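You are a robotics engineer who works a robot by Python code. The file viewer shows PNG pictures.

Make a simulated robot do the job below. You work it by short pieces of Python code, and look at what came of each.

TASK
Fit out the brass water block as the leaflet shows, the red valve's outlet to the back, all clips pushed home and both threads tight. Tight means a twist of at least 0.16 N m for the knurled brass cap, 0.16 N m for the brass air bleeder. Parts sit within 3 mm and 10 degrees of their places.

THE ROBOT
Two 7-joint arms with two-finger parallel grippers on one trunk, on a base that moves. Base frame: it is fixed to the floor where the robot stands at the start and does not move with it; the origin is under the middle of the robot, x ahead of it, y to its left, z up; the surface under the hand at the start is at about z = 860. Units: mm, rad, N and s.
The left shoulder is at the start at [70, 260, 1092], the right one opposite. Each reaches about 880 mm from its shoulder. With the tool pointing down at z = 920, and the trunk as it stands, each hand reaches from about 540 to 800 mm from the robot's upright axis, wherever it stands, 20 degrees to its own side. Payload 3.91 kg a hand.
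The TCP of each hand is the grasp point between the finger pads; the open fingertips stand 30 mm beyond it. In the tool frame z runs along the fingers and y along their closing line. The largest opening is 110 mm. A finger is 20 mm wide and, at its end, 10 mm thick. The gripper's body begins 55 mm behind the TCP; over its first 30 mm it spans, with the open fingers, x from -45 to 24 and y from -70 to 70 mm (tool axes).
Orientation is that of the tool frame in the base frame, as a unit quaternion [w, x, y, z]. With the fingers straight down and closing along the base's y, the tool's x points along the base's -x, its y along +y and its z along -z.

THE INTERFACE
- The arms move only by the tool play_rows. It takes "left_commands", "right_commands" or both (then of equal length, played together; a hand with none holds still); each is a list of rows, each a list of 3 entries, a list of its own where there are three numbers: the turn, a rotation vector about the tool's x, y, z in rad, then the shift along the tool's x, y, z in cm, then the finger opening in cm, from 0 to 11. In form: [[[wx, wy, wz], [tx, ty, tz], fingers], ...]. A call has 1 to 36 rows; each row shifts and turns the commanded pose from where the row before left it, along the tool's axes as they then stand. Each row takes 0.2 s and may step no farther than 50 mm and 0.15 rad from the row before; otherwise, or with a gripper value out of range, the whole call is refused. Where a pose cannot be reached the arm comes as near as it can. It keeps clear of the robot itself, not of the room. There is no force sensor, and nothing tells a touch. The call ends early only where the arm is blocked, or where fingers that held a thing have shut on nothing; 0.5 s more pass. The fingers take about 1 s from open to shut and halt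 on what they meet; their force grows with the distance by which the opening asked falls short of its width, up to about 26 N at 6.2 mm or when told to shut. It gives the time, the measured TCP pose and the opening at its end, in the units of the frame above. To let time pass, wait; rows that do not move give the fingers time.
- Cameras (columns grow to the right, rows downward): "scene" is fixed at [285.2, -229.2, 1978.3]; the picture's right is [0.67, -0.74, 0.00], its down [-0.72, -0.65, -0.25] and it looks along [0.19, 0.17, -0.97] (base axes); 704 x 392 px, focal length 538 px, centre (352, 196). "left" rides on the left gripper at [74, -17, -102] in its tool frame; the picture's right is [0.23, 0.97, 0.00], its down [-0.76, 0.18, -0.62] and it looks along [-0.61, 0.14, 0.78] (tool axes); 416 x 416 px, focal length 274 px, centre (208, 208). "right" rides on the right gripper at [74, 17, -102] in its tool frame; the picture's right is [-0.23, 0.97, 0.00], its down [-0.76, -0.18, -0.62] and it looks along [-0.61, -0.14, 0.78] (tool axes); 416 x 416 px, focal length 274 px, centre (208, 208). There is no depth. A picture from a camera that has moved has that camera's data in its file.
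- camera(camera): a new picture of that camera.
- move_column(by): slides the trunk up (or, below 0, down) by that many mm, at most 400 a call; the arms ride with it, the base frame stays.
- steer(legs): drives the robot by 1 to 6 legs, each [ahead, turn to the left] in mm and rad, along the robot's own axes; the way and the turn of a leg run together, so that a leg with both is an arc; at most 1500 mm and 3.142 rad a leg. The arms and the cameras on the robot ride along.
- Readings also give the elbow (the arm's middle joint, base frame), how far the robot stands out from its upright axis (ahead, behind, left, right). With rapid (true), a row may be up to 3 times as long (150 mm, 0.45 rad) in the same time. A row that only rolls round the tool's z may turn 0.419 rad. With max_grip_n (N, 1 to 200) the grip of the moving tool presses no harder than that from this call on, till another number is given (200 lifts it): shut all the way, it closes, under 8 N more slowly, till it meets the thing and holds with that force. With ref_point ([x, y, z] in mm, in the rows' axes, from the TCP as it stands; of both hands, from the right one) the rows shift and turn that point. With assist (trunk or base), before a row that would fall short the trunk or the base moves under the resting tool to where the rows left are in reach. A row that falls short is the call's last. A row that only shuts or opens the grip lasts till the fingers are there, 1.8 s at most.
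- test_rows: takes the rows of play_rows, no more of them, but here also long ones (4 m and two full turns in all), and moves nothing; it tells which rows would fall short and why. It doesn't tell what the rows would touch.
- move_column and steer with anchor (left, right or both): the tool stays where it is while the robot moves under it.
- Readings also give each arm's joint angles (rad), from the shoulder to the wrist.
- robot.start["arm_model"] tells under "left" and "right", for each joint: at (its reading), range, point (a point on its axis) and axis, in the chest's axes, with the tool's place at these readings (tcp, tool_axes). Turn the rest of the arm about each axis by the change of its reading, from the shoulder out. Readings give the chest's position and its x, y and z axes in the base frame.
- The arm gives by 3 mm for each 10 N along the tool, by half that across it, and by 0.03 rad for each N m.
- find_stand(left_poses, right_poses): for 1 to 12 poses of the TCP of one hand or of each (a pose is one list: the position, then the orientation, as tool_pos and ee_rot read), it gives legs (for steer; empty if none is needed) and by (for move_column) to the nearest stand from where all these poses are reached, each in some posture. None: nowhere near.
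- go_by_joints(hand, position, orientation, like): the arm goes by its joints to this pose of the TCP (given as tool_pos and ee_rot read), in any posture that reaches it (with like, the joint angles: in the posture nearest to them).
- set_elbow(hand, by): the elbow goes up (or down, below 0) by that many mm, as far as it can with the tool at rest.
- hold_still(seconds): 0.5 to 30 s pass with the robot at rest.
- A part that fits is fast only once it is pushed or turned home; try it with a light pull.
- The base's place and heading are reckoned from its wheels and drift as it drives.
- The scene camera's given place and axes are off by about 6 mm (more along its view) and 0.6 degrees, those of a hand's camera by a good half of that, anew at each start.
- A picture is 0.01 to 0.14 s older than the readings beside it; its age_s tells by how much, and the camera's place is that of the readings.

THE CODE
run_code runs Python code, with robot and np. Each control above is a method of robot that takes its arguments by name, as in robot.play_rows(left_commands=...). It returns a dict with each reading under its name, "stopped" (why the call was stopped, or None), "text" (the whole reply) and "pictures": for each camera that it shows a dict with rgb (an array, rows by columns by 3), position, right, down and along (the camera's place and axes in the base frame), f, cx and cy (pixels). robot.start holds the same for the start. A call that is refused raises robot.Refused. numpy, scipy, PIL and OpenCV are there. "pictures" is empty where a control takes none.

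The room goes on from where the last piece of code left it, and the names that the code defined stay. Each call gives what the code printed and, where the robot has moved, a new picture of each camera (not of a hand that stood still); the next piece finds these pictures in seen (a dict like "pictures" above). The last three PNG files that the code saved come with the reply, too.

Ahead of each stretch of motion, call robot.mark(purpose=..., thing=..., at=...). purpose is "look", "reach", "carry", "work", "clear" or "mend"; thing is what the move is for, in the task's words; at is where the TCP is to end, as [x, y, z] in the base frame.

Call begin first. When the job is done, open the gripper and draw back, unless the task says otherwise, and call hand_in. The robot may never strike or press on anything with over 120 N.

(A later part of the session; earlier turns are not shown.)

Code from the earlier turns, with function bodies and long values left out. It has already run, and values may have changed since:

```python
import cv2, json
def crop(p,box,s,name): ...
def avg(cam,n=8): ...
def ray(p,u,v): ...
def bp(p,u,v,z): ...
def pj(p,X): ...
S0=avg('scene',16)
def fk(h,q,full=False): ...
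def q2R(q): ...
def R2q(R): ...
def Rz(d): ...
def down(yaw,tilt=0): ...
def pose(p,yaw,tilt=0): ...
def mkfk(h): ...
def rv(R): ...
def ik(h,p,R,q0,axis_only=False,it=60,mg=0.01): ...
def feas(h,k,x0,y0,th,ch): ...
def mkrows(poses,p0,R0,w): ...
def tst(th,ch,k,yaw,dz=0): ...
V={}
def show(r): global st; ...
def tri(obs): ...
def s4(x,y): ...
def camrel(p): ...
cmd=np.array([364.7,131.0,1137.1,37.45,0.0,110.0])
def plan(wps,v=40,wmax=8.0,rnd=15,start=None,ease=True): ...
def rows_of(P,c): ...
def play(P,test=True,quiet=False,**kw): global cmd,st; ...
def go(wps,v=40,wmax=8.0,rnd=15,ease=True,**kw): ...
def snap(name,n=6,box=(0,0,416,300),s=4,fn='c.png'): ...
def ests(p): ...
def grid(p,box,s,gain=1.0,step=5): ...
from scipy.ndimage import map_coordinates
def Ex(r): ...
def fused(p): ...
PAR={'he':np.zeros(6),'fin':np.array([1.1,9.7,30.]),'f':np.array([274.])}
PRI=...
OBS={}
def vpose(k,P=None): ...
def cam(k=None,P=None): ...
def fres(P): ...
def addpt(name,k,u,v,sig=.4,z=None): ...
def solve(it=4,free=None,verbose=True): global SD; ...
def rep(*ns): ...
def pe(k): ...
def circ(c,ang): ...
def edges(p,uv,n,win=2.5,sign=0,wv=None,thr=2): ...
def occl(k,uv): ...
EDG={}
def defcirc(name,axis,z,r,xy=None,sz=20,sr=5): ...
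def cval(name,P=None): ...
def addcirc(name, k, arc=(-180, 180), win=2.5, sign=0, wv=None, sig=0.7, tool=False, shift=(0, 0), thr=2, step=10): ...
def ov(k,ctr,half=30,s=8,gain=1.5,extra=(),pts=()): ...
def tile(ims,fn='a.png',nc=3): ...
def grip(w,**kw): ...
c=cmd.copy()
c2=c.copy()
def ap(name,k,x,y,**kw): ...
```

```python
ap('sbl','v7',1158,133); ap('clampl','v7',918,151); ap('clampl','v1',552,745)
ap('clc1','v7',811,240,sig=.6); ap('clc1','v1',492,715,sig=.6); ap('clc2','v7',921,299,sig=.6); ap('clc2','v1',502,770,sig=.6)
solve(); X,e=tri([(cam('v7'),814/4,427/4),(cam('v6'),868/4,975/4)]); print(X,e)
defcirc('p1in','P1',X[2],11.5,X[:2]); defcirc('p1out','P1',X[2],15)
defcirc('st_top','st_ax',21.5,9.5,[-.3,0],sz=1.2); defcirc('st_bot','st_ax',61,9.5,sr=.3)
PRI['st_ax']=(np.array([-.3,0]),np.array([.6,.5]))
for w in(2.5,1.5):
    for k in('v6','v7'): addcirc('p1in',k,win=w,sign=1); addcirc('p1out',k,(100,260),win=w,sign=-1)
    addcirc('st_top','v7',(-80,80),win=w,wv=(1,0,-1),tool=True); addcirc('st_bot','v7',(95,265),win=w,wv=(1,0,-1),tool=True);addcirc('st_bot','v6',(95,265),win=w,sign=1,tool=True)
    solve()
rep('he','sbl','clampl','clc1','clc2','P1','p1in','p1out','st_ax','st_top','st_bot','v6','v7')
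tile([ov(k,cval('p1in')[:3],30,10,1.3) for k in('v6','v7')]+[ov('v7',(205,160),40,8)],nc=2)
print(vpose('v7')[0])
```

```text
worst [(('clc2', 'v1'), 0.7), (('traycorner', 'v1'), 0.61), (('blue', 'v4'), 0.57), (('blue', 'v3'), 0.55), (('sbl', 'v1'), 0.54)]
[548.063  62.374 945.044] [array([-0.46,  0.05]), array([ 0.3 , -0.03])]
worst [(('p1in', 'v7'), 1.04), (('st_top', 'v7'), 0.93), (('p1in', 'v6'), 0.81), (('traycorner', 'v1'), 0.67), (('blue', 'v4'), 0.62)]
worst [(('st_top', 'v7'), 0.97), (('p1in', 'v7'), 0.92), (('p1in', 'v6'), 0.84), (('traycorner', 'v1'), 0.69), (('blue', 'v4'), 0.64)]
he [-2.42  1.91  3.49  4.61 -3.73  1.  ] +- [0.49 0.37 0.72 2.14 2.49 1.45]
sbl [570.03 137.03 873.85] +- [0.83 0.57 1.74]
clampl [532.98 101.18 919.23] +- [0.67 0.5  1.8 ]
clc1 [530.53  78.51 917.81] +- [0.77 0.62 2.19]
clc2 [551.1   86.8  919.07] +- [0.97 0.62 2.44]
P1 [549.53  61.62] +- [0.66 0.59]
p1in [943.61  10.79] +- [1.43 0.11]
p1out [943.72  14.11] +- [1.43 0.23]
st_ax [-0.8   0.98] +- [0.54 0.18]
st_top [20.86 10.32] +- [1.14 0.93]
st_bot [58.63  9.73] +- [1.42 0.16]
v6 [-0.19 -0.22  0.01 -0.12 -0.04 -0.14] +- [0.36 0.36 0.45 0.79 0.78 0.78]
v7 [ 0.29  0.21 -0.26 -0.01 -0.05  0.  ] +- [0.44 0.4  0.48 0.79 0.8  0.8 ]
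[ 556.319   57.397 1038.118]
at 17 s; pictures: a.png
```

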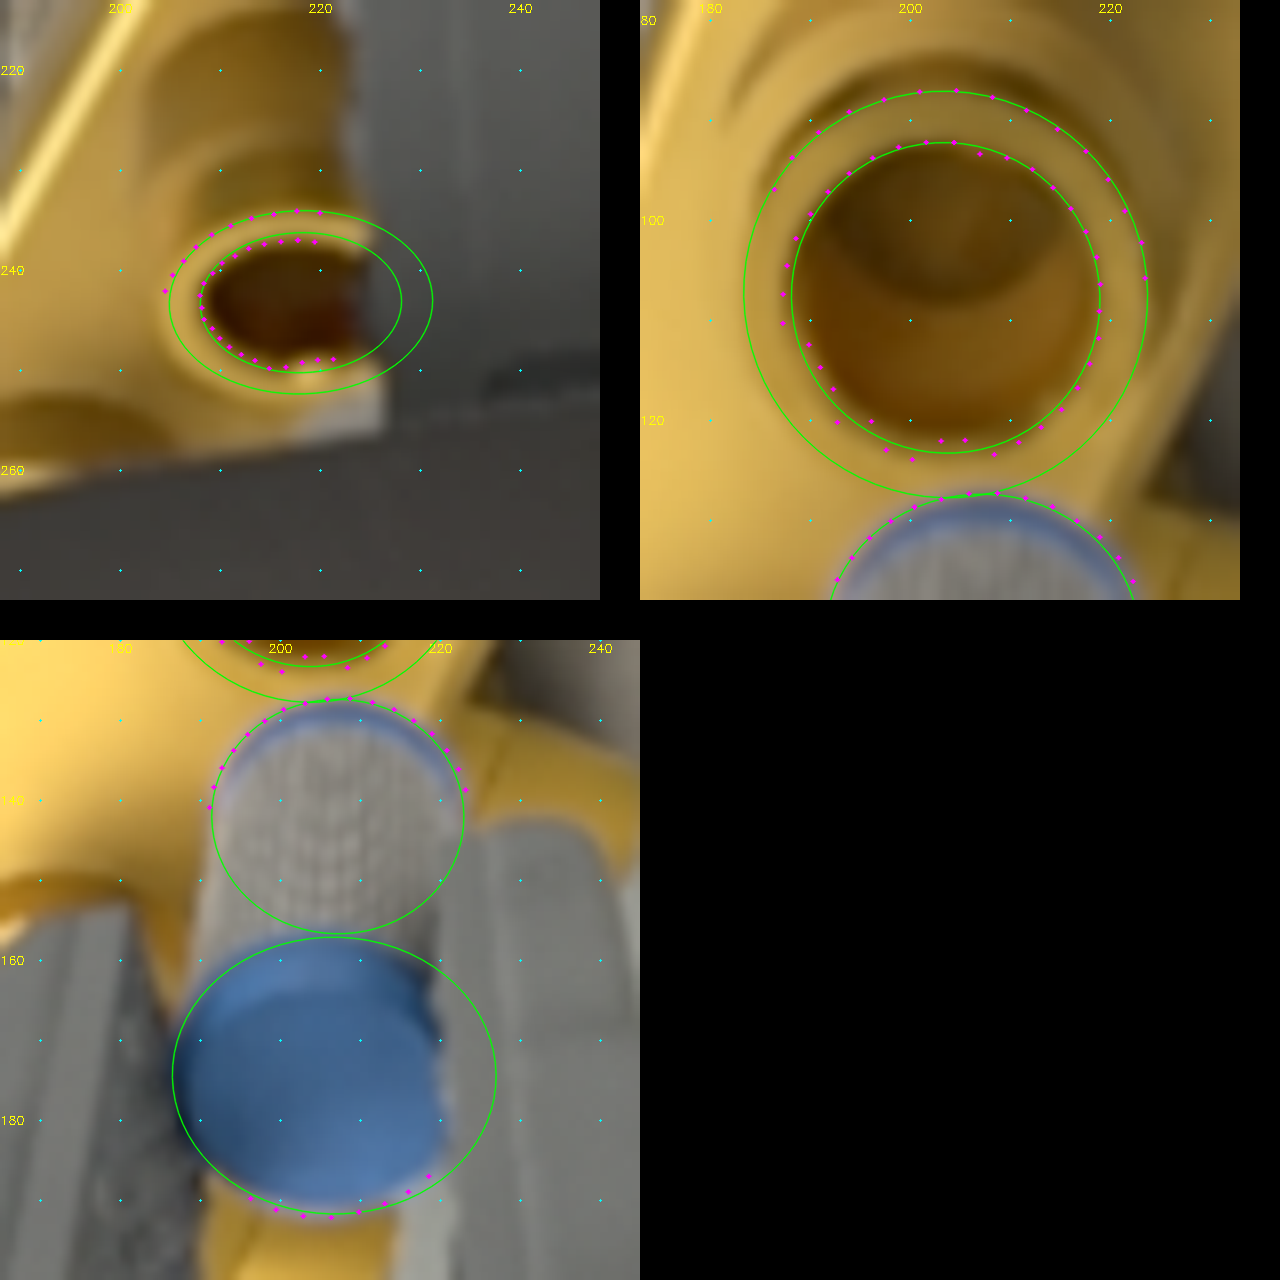

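```python
OBS.pop(('st_top','v7')); EDG.pop(('st_top','v7'))
def track(name,k,ref,half=5.5,search=4,sig=.25,minc=.8):
    # match a small level patch round a known point from view ref into view k
    X=PAR[name]; g=np.arange(-half,half+.01,.25); gs=np.arange(-half-search,half+search+.01,.25)
    def patch(kk,g,X):
        xx,yy=np.meshgrid(g,g); uv=pj(cam(kk),np.stack([X[0]+xx,X[1]+yy,0*xx+X[2]],-1)); G=V[kk]['f32'].mean(2)
        return map_coordinates(G,[uv[...,1]-.5,uv[...,0]-.5],order=3,mode='nearest').astype(np.float32)
    uv=pj(cam(k),X+np.array([[a,b,0] for a in(-half,half) for b in(-half,half)]))
    if (uv<1).any() or (uv>415).any() or occl(k,uv).any() or (X-cam(k)['position'])@cam(k)['along']<20: return None
    Xr=bp(cam(ref),*PT[(name,ref)],X[2])
    M=cv2.matchTemplate(patch(k,gs,X),patch(ref,g,Xr),cv2.TM_CCOEFF_NORMED); j,i=np.unravel_index(M.argmax(),M.shape)
    if M.max()<minc or min(i,j)==0 or max(i,j)==len(M)-1: return (name,'fail',round(float(M.max()),2))
    di=(M[j,i-1]-M[j,i+1])/(2*(M[j,i-1]-2*M[j,i]+M[j,i+1])); dj=(M[j-1,i]-M[j+1,i])/(2*(M[j-1,i]-2*M[j,i]+M[j+1,i]))
    d=np.array([(i+di)*.25-search,(j+dj)*.25-search,0]); addpt(name,k,*pj(cam(k),X+d),sig=sig); return (name,d[:2].round(2).tolist(),round(float(M.max()),2))
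PT={}
def addpt(name,k,u,v,sig=.4,z=None):
    vpose(k); PT[(name,k)]=(u,v)
    if name not in PAR: PAR[name]=bp(cam(k),u,v,z or 900); PRI[name]=(PAR[name].copy(),np.array([200,200,3. if z else 200]))
    OBS[(name,k)]=(['he','f',k,name],lambda P:(pj(cam(k,P),P[name][:3])-[u,v])/sig)
ap('sbl','v7',1158,133,sig=.25); ap('clampl','v7',918,151,sig=.25); ap('clc1','v7',811,240,sig=.25); ap('clc2','v7',921,299,sig=.25)
go([(547.1,62.0,1012,-30)],v=20)
snap('v8'); pe('v8')
for n in('sbl','clampl','clc1','clc2'): print(track(n,'v8','v7'))
solve()
addcirc('p1in','v8',(100,260),win=1.5,sign=1); addcirc('p1out','v8',(100,260),win=1.5,sign=-1); solve()
rep('he','P1','p1in','st_ax','st_bot','v7','v8')
def relc(k,name):
    t,R=vpose(k); return t+R@cval(name)[:3]
print(vpose('v8')[0]-cmd[:3],'end-port',relc('v8','st_bot')-cval('p1in')[:3])
tile([ov('v8',(205,135),45,10,1.3)])
```

```text
t 18.0 stopped None pos [548.3, 62.0, 1010.4] yaw -29.91 z [ 0.002 -0.001 -1.   ] w 18.2
   q [1.787, 0.682, -2.091, 1.986, -1.159, 0.0, -2.272] chest [0.3, -0.5, 1320.4] base [-1.6, -0.2, 0.656]
   cmd [ 547.1   62.  1012.   -30.     0.     0. ] meas-cmd [ 1.2  0.  -1.6] rot(mrad) [-0.5 -1.9  1.6] w 18.2
    [ 1.2  0.  -1.6] [-0.518 -1.932  1.621]
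    [ 1.699 -0.455 -1.834] [-1.876 -4.813  2.364]
    [ 0.765 -1.393 -1.922] [-2.428 -5.181 -0.489]
('sbl', [0.03, 0.56], 0.98)
('clampl', [0.02, 0.46], 0.97)
('clc1', [-0.32, 0.56], 0.99)
('clc2', [-0.18, 0.48], 0.99)
worst [(('p1in', 'v7'), 0.92), (('p1in', 'v6'), 0.84), (('blue', 'v4'), 0.68), (('traycorner', 'v1'), 0.63), (('clampl', 'v1'), 0.61)]
worst [(('p1in', 'v7'), 0.91), (('p1in', 'v6'), 0.88), (('blue', 'v4'), 0.69), (('traycorner', 'v1'), 0.67), (('p1out', 'v8'), 0.64)]
he [-2.34  1.77  3.39  3.84 -4.29  0.56] +- [0.49 0.36 0.73 2.09 2.42 1.36]
P1 [549.4   61.85] +- [0.56 0.52]
p1in [943.84  10.83] +- [1.37 0.1 ]
st_ax [-0.58  1.11] +- [0.56 0.19]
st_bot [57.92  9.72] +- [1.46 0.16]
v7 [ 0.18  0.42 -0.29  0.08 -0.14 -0.16] +- [0.35 0.32 0.44 0.78 0.78 0.78]
v8 [ 0.13 -0.26  0.02 -0.13  0.13  0.19] +- [0.33 0.32 0.42 0.78 0.78 0.78]
[ 1.309 -0.949 -1.78 ] end-port [ 0.29  -0.222  8.457]
at 18 s; pictures: scene, right, c.png, a.png
```

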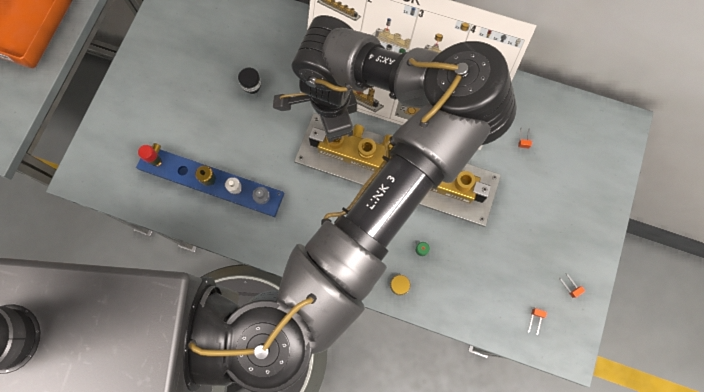

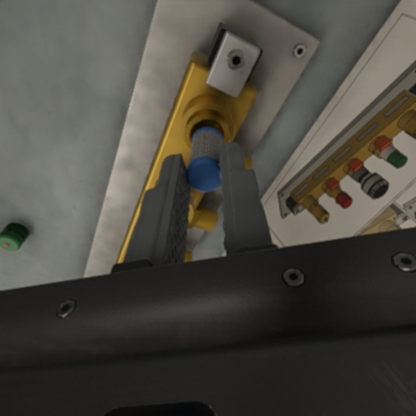

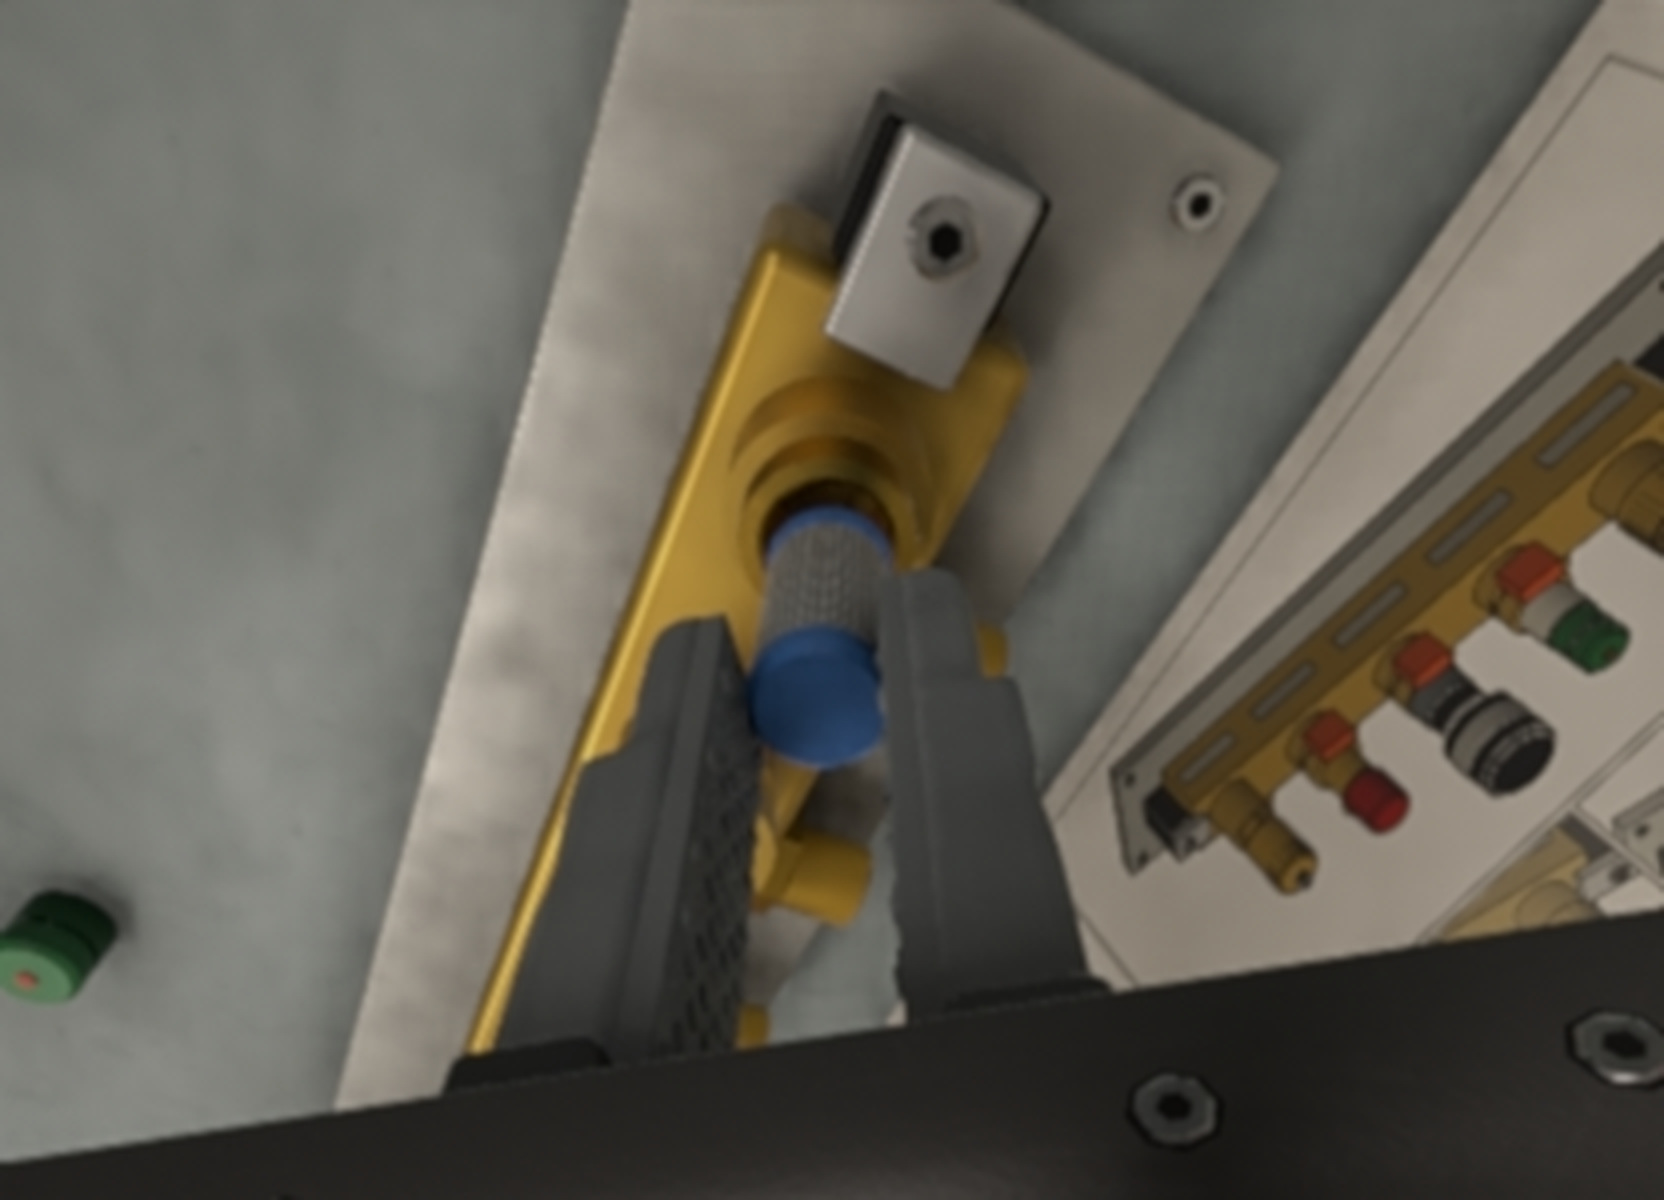

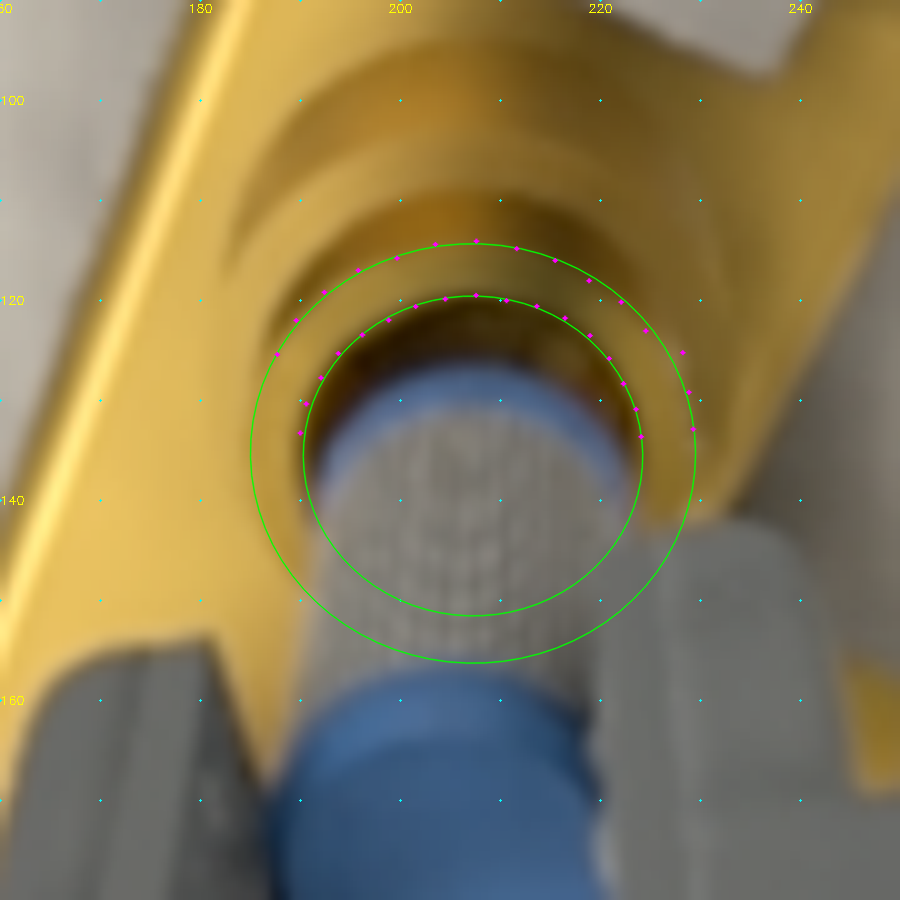

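```python
go([(547.0,62.4,980,-30)],v=6)
snap('v9'); pe('v9')
for n in('sbl','clampl','clc1','clc2'): print(track(n,'v9','v7'))
solve()
addcirc('p1out','v9',(100,260),win=1.5,sign=-1); solve()
rep('he','P1','p1in','v9')
print(vpose('v9')[0]-cmd[:3],'end-port',relc('v9','st_bot')-cval('p1in')[:3])
C=cval('p1in')
tile([ov('v9',(205,160),45,8,1.5),ov('v7',C[:3],30,12,1.8,extra=[circ([C[0],C[1],C[2]-d,10.2],np.arange(-100,40,5)) for d in(24,28,32)])])
```

```text
t 19.7 stopped None pos [547.2, 62.1, 978.9] yaw -29.91 z [ 0.003 -0.003 -1.   ] w 18.2
   q [1.737, 0.663, -2.131, 1.955, -1.101, -0.047, -2.29] chest [0.1, 0.5, 1317.7] base [-1.6, -0.2, 0.656]
   cmd [547.   62.4 980.  -30.    0.    0. ] meas-cmd [ 0.2 -0.3 -1.1] rot(mrad) [-3.  -3.3  1.6] w 18.2
    [ 0.2 -0.3 -1.1] [-2.968 -3.347  1.621]
    [ 1.417 -0.173 -0.67 ] [-2.439 -3.643  3.074]
    [-0.703 -0.943  1.085] [-1.231 -4.587  1.24 ]
('sbl', [0.19, 0.44], 0.96)
('clampl', [-0.01, 0.01], 0.93)
('clc1', [-0.2, 0.72], 0.88)
('clc2', [0.16, 0.4], 0.96)
worst [(('clampl', 'v9'), 1.1), (('clc1', 'v9'), 1.09), (('clampl', 'v7'), 0.99), (('clc1', 'v1'), 0.92), (('p1in', 'v7'), 0.91)]
worst [(('clampl', 'v9'), 1.13), (('clc1', 'v1'), 1.02), (('clampl', 'v7'), 0.99), (('clc1', 'v9'), 0.95), (('p1in', 'v7'), 0.91)]
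he [-2.33  1.72  3.39  3.57 -4.34  0.38] +- [0.48 0.34 0.72 2.02 2.34 1.31]
P1 [549.4   61.97] +- [0.53 0.49]
p1in [943.9   10.83] +- [1.35 0.1 ]
v9 [-0.04 -0.22  0.03 -0.17  0.09  0.02] +- [0.3  0.29 0.42 0.78 0.79 0.78]
[ 0.164 -0.741 -0.062] end-port [ -0.958   0.235 -21.884]
at 20 s; pictures: scene, right, c.png, a.png
```

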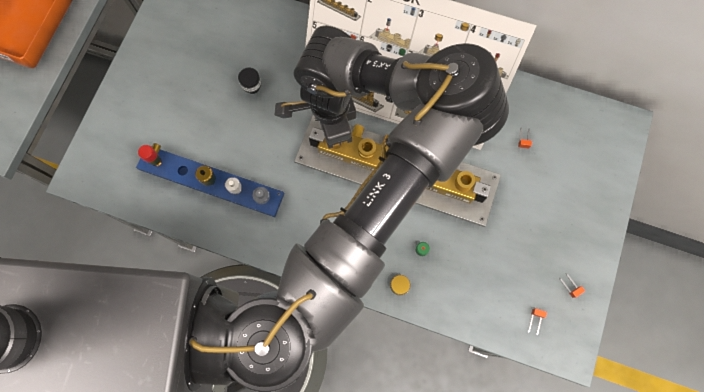

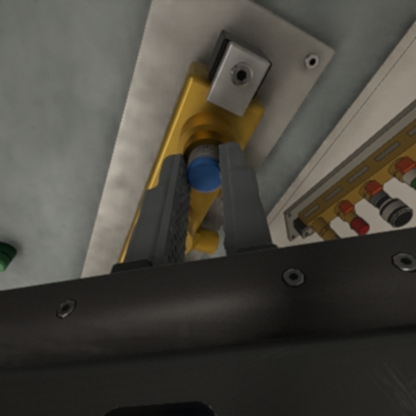

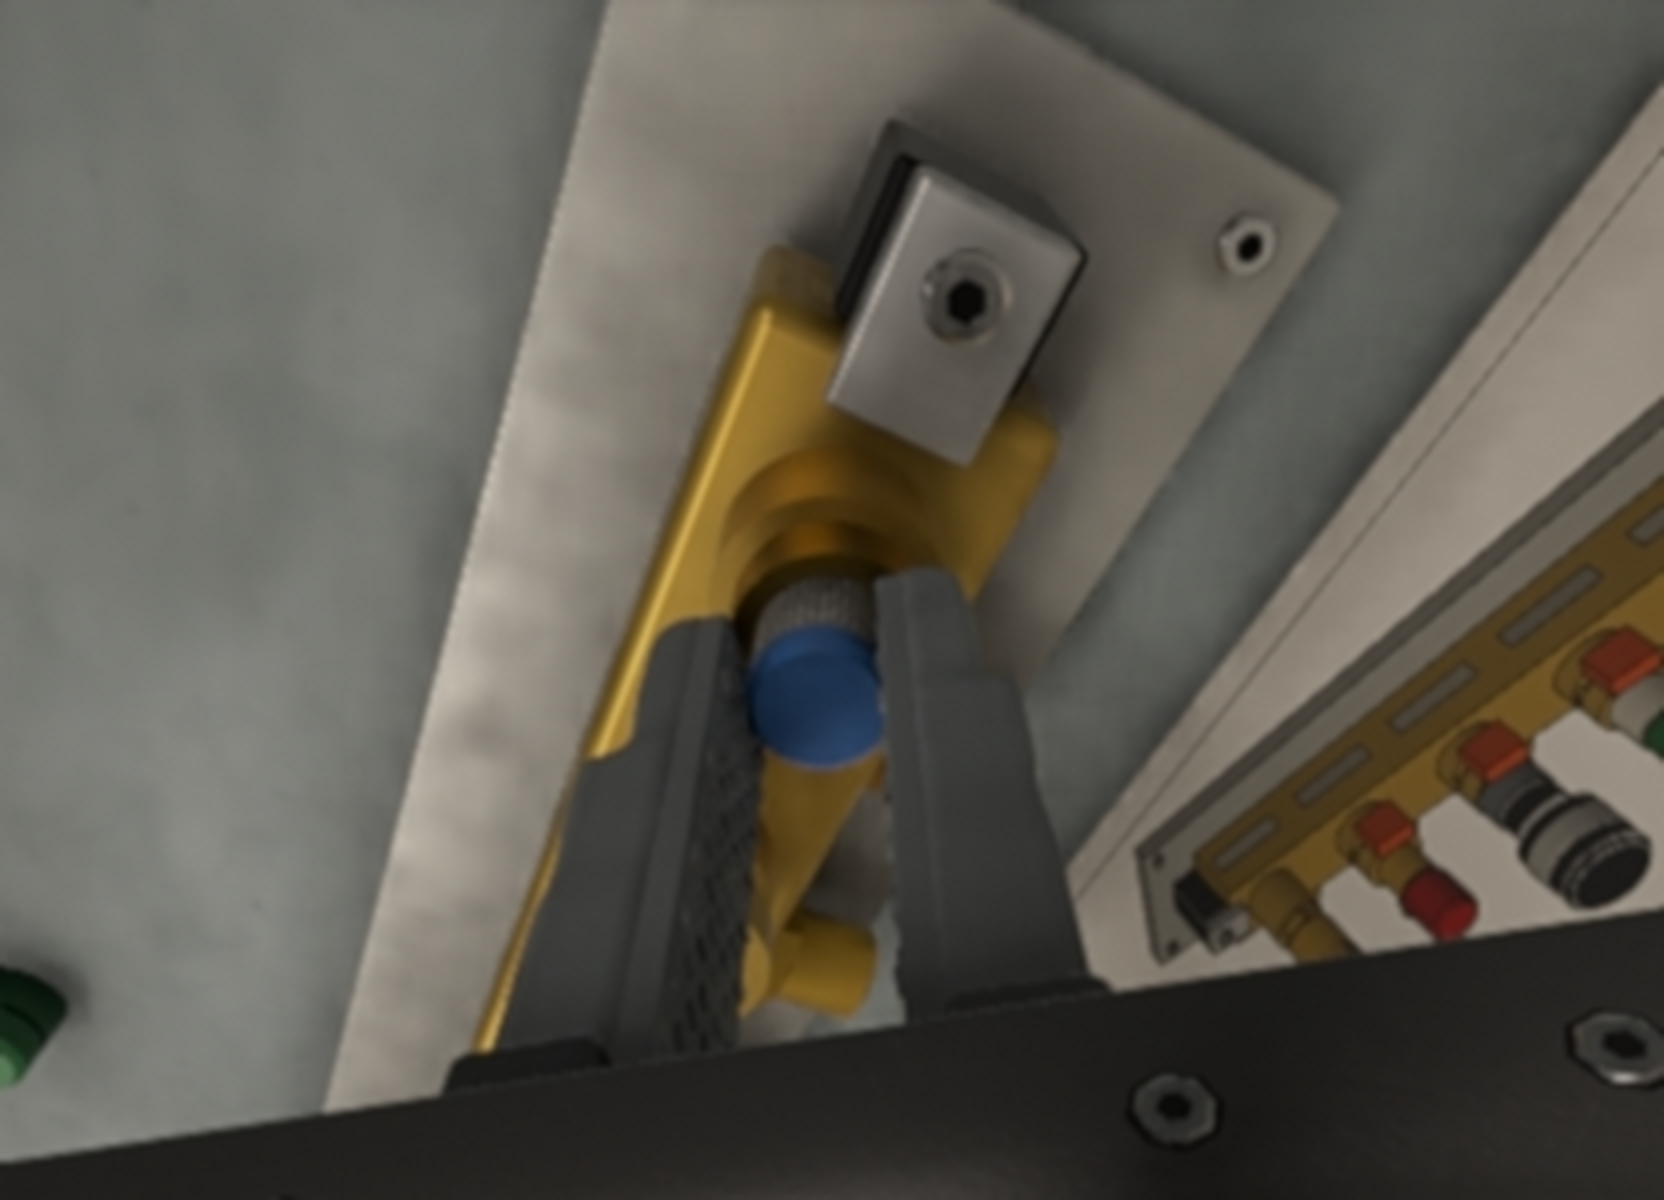

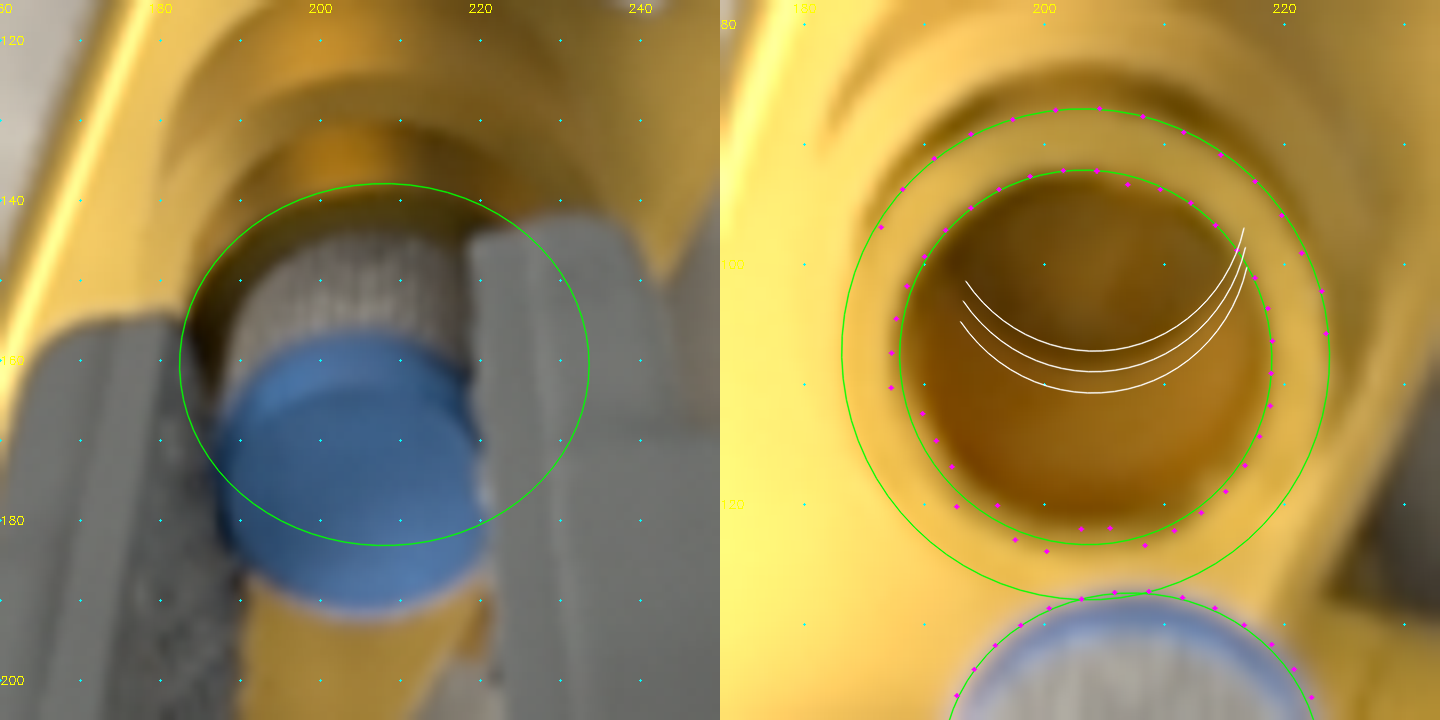

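```python
go([(547.8,62.5,975.4,-30)],v=6)
robot.mark(purpose='clear',thing='blue strainer',at=[548,62,1020])
c=cmd.copy(); c[5]=34
play([c]+list(plan([(None,None,1020,-30,0,56)],v=25,start=c)))
snap('v10')
def trk(k,ns=None):
    out=[]
    for n,(ref,half) in REF.items():
        if ns is None or n in ns:
            r=track(n,k,ref,half)
            if r: out.append(r)
    print(out)
REF={n:('v7',5.5) for n in('sbl','clc1','clc2')}; REF['clampl']=('v7',3.5)
for k in('v8','v9','v10'): trk(k)
solve()
addcirc('p1out','v10',(100,260),win=1.5,sign=-1); solve(); rep('he','P1','p1in')
C=cval('p1in')
tile([ov('v10',C[:3],35,12,1.3,extra=[circ([C[0],C[1],C[2]+d,9.],np.arange(-120,60,5)) for d in(4,8,12)])])
```

```text
t 20.4 stopped None pos [547.6, 62.5, 974.3] yaw -29.91 z [ 0.002 -0.001 -1.   ] w 18.2
   q [1.728, 0.661, -2.133, 1.948, -1.096, -0.052, -2.297] chest [-0.1, 0.5, 1317.7] base [-1.7, -0.2, 0.656]
   cmd [547.8  62.5 975.4 -30.    0.    0. ] meas-cmd [-0.2  0.  -1.1] rot(mrad) [-0.5 -1.9  1.6] w 18.2
t 22.2 stopped None pos [548.3, 61.0, 1019.3] yaw -29.80 z [ 0.002 -0.001 -1.   ] w 56.1
   q [1.819, 0.682, -2.096, 2.0, -1.161, 0.023, -2.264] chest [-0.1, 0.5, 1317.7] base [-1.6, -0.2, 0.656]
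   cmd [ 547.8   62.5 1020.   -30.     0.    56. ] meas-cmd [ 0.5 -1.5 -0.7] rot(mrad) [-0.5 -1.9  3.6] w 56.1
[('sbl', [0.04, -0.01], 0.98), ('clc1', [0.03, -0.09], 0.99), ('clc2', [-0.05, 0.05], 0.99), ('clampl', [0.16, 0.09], 0.98)]
[('sbl', [0.08, 0.06], 0.96), ('clc1', [-0.06, 0.12], 0.88), ('clc2', [0.02, 0.02], 0.96), ('clampl', [0.15, -0.09], 0.96)]
[('sbl', [-0.43, -0.28], 0.98), ('clc1', [-0.56, -0.62], 0.97), ('clc2', [-0.6, -0.76], 0.99), ('clampl', [-0.44, -0.37], 0.98)]
worst [(('clc1', 'v1'), 1.03), (('p1in', 'v7'), 0.91), (('p1in', 'v6'), 0.89), (('clc1', 'v9'), 0.88), (('clampl', 'v7'), 0.88)]
worst [(('clc1', 'v1'), 1.06), (('p1in', 'v7'), 0.91), (('p1in', 'v6'), 0.89), (('clc1', 'v9'), 0.87), (('clampl', 'v9'), 0.87)]
he [-2.31  1.75  3.39  3.64 -4.46  0.6 ] +- [0.48 0.34 0.72 2.01 2.34 1.29]
P1 [549.27  61.86] +- [0.5  0.46]
p1in [944.03  10.82] +- [1.34 0.1 ]
at 22 s; pictures: scene, right, c.png, a.png
```

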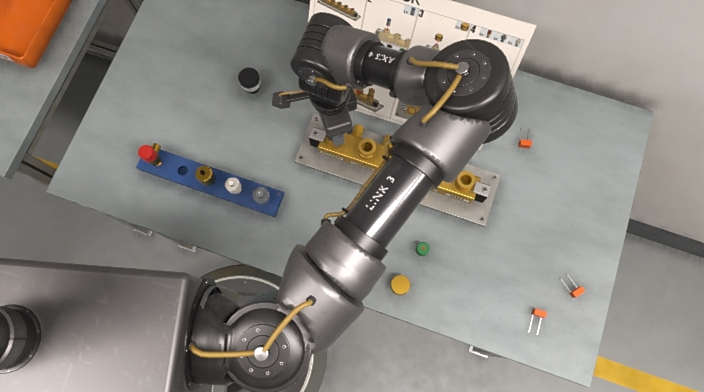

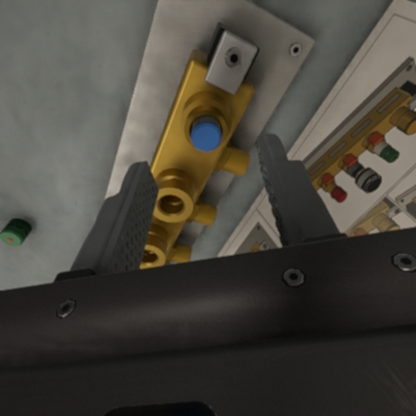

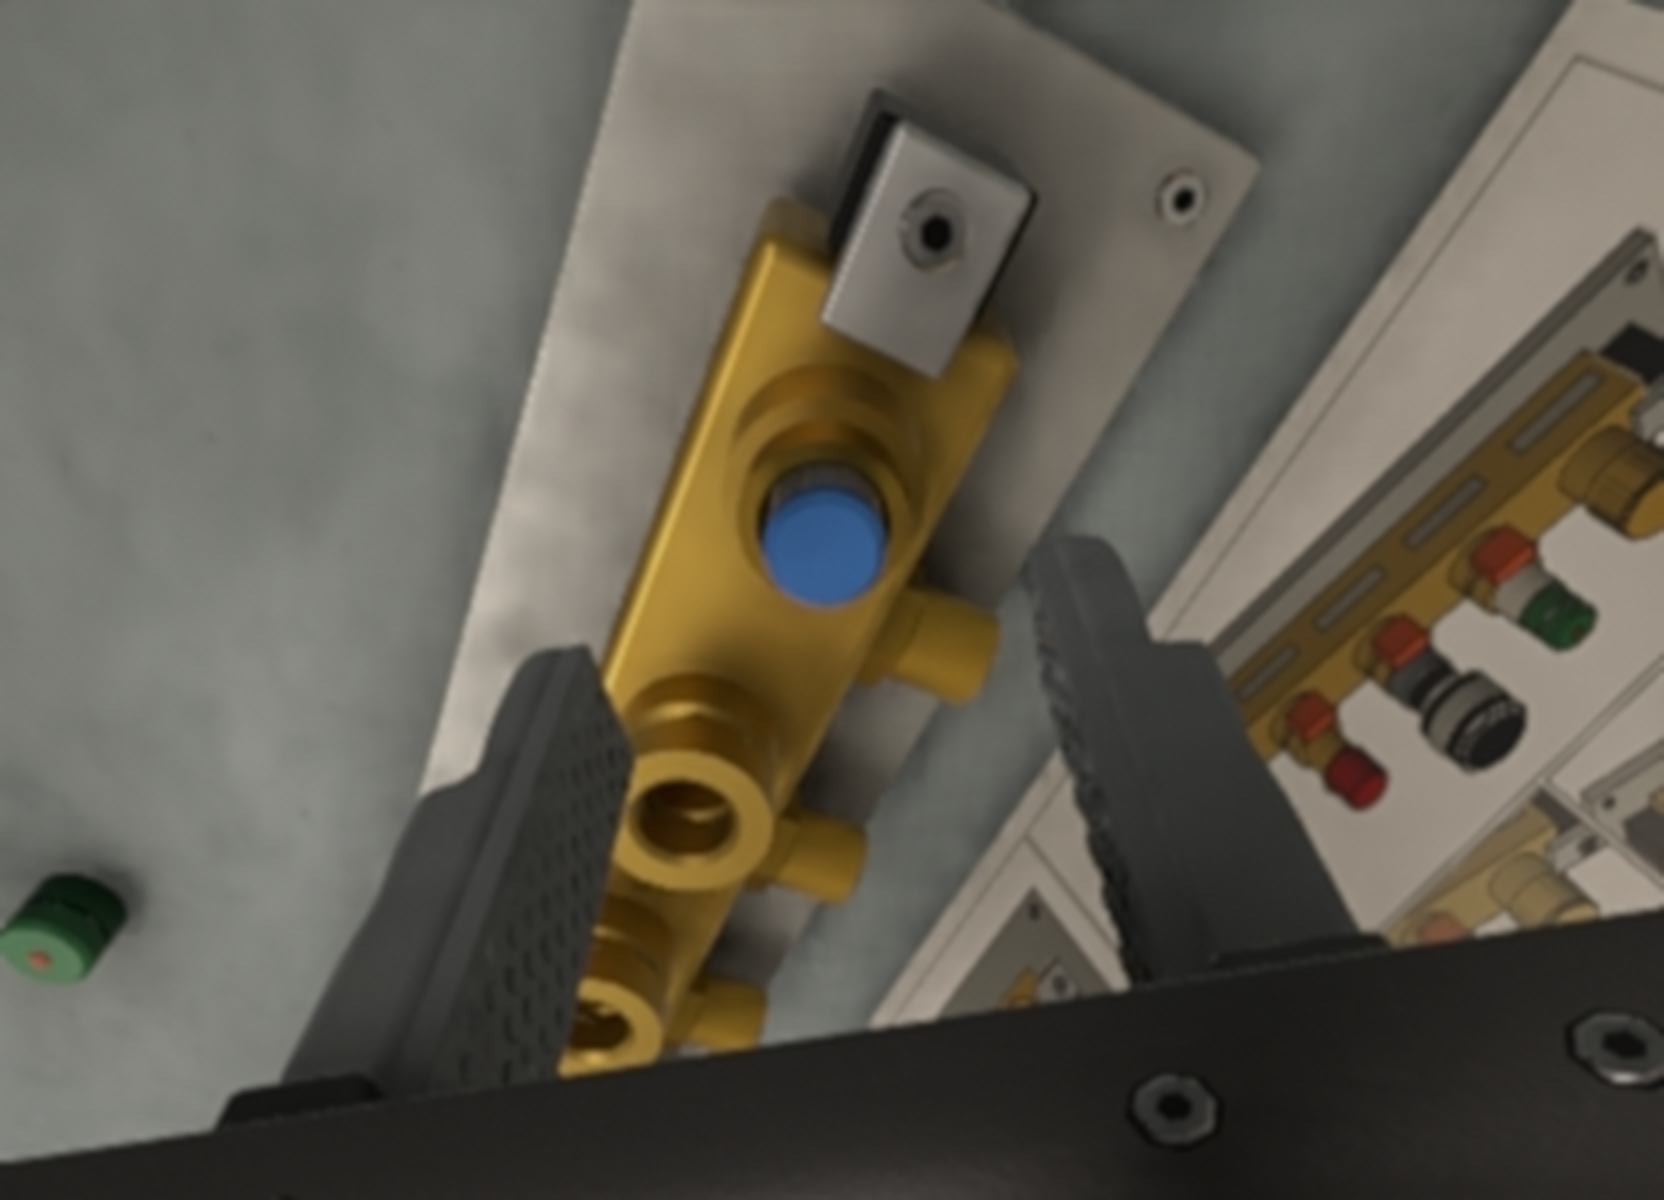

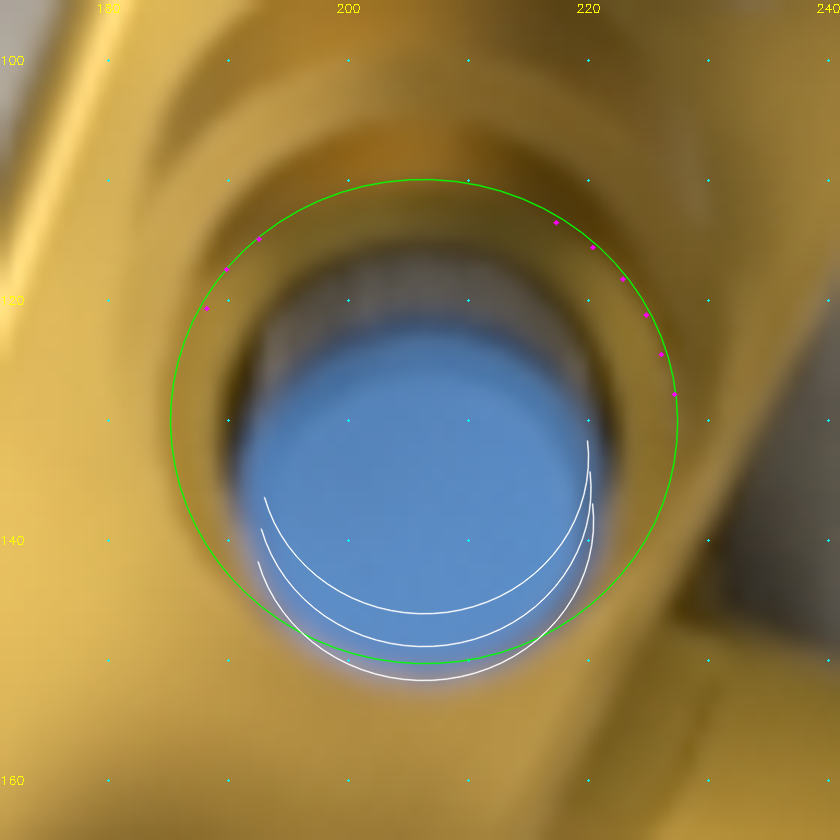

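```python
ap('gdot','v7',57,894,sig=.5); ap('gdot','v8',27,979,sig=.5); ap('gdot','v10',39,960,sig=.5); solve(); rep('gdot')
print(bp(cam('v6'),35/4,1067/4,890),bp(S0,400.5,285,890),bp(cam('v7'),57/4,894/4,893),bp(S0,423.3,248.3,893))
robot.mark(purpose='reach',thing='knurled brass cap',at=[417,-233,902])
go([(452,-150,1010,-30,0,62)])
snap('v11');
```

```text
worst [(('clc1', 'v1'), 1.06), (('p1in', 'v7'), 0.91), (('p1in', 'v6'), 0.89), (('clampl', 'v9'), 0.86), (('clc1', 'v9'), 0.86)]
gdot [ 505.92 -219.11  888.16] +- [ 0.7  11.92  8.44]
[ 419.567 -233.127  890.   ] [ 422.508 -236.432  890.   ] [ 505.85 -212.46  893.  ] [ 509.1   -222.797  893.   ]
NOT PLAYED right hand would fall short: row 6, 7, 8 (row 6: joint 4 at its end (1 is at the shoulder); short by 7.0 mm and 0.0 rad; the last pose is in reach with the trunk moved by 50.0 mm; with assist the robot looks for a place from which the rows are in reach)
Traceback (most recent call last):
  File "code24", line 5, in <module>
    go([(452,-150,1010,-30,0,62)])
    ~~^^^^^^^^^^^^^^^^^^^^^^^^^^^^
  File "code10", line 43, in go
    def go(wps,v=40,wmax=8.0,rnd=15,ease=True,**kw): return play(plan(wps,v,wmax,rnd,ease=ease),**kw)
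                                                            ~~~~^^^^^^^^^^^^^^^^^^^^^^^^^^^^^^^^^^^^^
  File "code10", line 37, in play
    if 'every row is in reach' not in t: print('NOT PLAYED',t); raise RuntimeError(t)
                                                                ^^^^^^^^^^^^^^^^^^^^^
RuntimeError: right hand would fall short: row 6, 7, 8 (row 6: joint 4 at its end (1 is at the shoulder); short by 7.0 mm and 0.0 rad; the last pose is in reach with the trunk moved by 50.0 mm; with assist the robot looks for a place from which the rows are in reach)
at 22 s; pictures: scene
```

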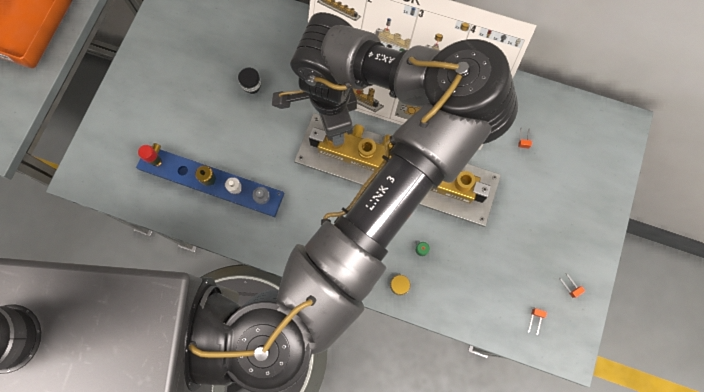

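```python
def tw(wps,start=None):
    c=cmd.copy(); P=[]
    for w in wps:
        n=(P[-1] if P else c).copy()
        for i,x in enumerate(w):
            if x is not None: n[i]=x
        a=P[-1] if P else c; m=int(abs(n[3]-a[3])//170)+1
        P+=[a+(n-a)*(i+1)/m for i in range(m)]
    return robot.test_rows(right_commands=rows_of(P,c))['text']
for z in(980,965,950,935,920,900):
    print(z,tw([(480,-60,990),(452,-150,z)])[:150]); print('    ',tw([(480,-60,990),(480,-200,z),(417,-233,z)])[:150])
```

```text
980 right hand would fall short: row 2 (row 2: joint 3, 4 at its end (1 is at the shoulder); short by 11.0 mm and 0.0 rad; another posture of the arm reac
     right hand would fall short: row 3 (row 3: joint 4 at its end (1 is at the shoulder); short by 45.0 mm and 0.0 rad; the last pose is in reach with the
965 every row is in reach
     right hand would fall short: row 3 (row 3: joint 4 at its end (1 is at the shoulder); short by 30.0 mm and 0.0 rad; the last pose is in reach with the
950 every row is in reach
     right hand would fall short: row 3 (row 3: joint 4 at its end (1 is at the shoulder); short by 12.0 mm and 0.0 rad; another posture of the arm reaches
935 every row is in reach
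     every row is in reach
920 every row is in reach
     every row is in reach
900 every row is in reach
     every row is in reach
at 22 s; pictures: scene
```

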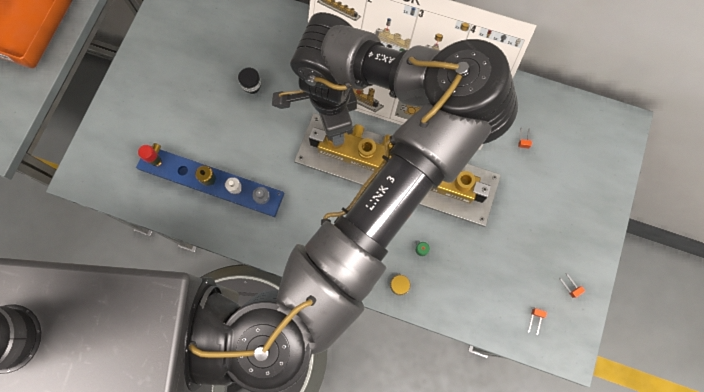

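```python
go([(485,-60,995,-30,0,62),(458,-165,958,-30,0,62)])
snap('v11');
```

```text
t 24.1 stopped None pos [457.1, -165.6, 959.2] yaw -29.80 z [-0.001 -0.002 -1.   ] w 62.1
   q [1.653, 1.299, -2.208, 2.478, -1.19, -0.415, -2.443] chest [0.2, 0.8, 1318.3] base [-1.6, -0.2, 0.656]
   cmd [ 458. -165.  958.  -30.    0.   62.] meas-cmd [-0.9 -0.6  1.2] rot(mrad) [-1.9  0.5  3.6] w 62.1
at 24 s; pictures: scene, right, c.png
```

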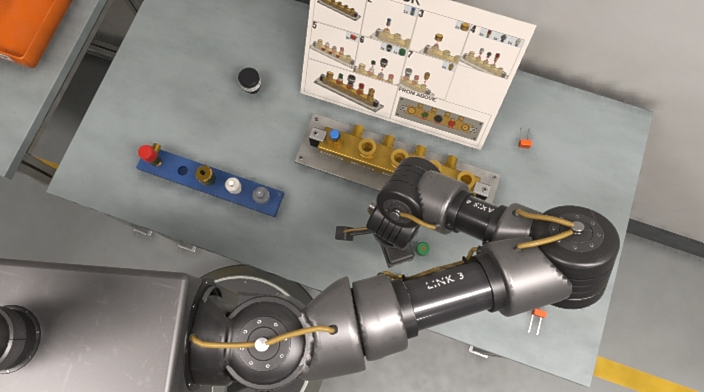

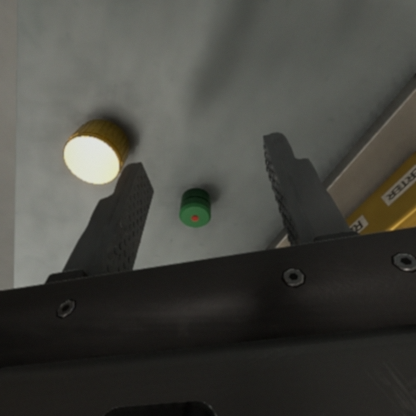

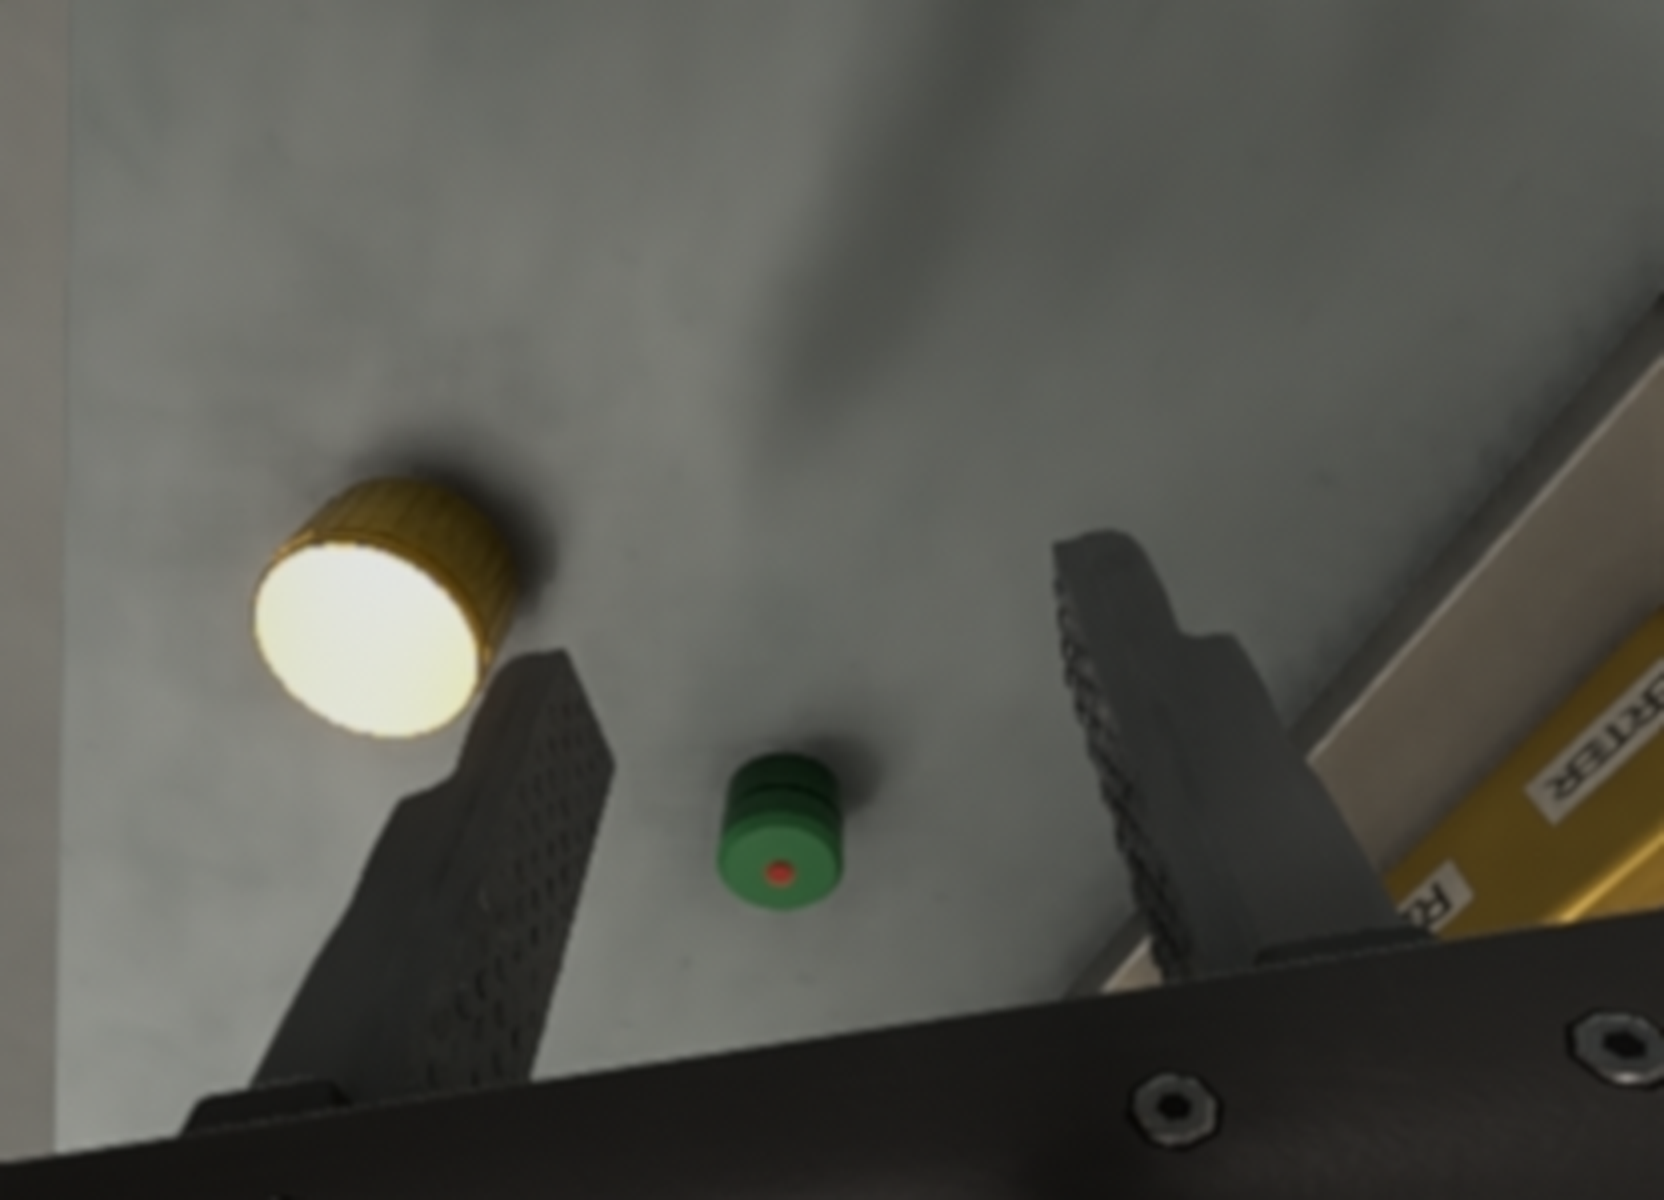

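```python
ap('gdot','v11',780,873,sig=.5); solve()
X,e=tri([(cam('v6'),35/4,1067/4),(cam('v11'),367/4,641/4)]); print(X,e)
defcirc('captop','capax',X[2],17,X[:2]); defcirc('capbot','capax',866,18.5,sr=.7)
for w in(3,1.5):
    for k in('v6','v11'): addcirc('captop',k,win=w,sign=-1)
    solve()
for w in(4,2):
    addcirc('capbot','v11',(110,250),win=w,wv=(-1,0,1)); solve()
rep('he','gdot','capax','captop','capbot','v11','v6')
tile([ov(k,cval('captop')[:3]-[0,0,10],45,7,1.2) for k in('v6','v11')])
```

```text
worst [(('clc1', 'v1'), 1.08), (('p1in', 'v7'), 0.91), (('p1in', 'v6'), 0.89), (('clc1', 'v9'), 0.87), (('clampl', 'v9'), 0.85)]
[ 418.872 -237.057  887.888] [array([-0.71, -0.33]), array([1.33, 0.94])]
worst [(('clc1', 'v1'), 1.09), (('p1in', 'v7'), 0.92), (('p1in', 'v6'), 0.9), (('clc1', 'v9'), 0.87), (('clampl', 'v9'), 0.86)]
worst [(('clc1', 'v1'), 1.09), (('p1in', 'v7'), 0.92), (('p1in', 'v6'), 0.9), (('clampl', 'v9'), 0.86), (('clc1', 'v9'), 0.86)]
worst [(('clc1', 'v1'), 1.09), (('p1in', 'v7'), 0.92), (('p1in', 'v6'), 0.91), (('clampl', 'v9'), 0.86), (('clc1', 'v9'), 0.86)]
worst [(('clc1', 'v1'), 1.09), (('p1in', 'v7'), 0.92), (('p1in', 'v6'), 0.9), (('clc1', 'v9'), 0.86), (('clampl', 'v9'), 0.86)]
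he [-2.35  1.74  3.34  3.67 -3.99  0.36] +- [0.45 0.32 0.72 1.86 2.18 1.18]
gdot [ 506.21 -223.59  885.11] +- [0.6  1.03 1.28]
capax [ 418.39 -236.03] +- [0.49 1.39]
captop [890.3   18.65] +- [1.78 0.2 ]
capbot [861.68  18.64] +- [2.33 0.36]
v11 [-0.19  0.09 -0.09  0.04  0.09 -0.02] +- [0.4  0.48 0.46 0.8  0.79 0.8 ]
v6 [-0.28 -0.24 -0.05  0.02 -0.06 -0.18] +- [0.33 0.32 0.42 0.77 0.78 0.75]
at 24 s; pictures: a.png
```

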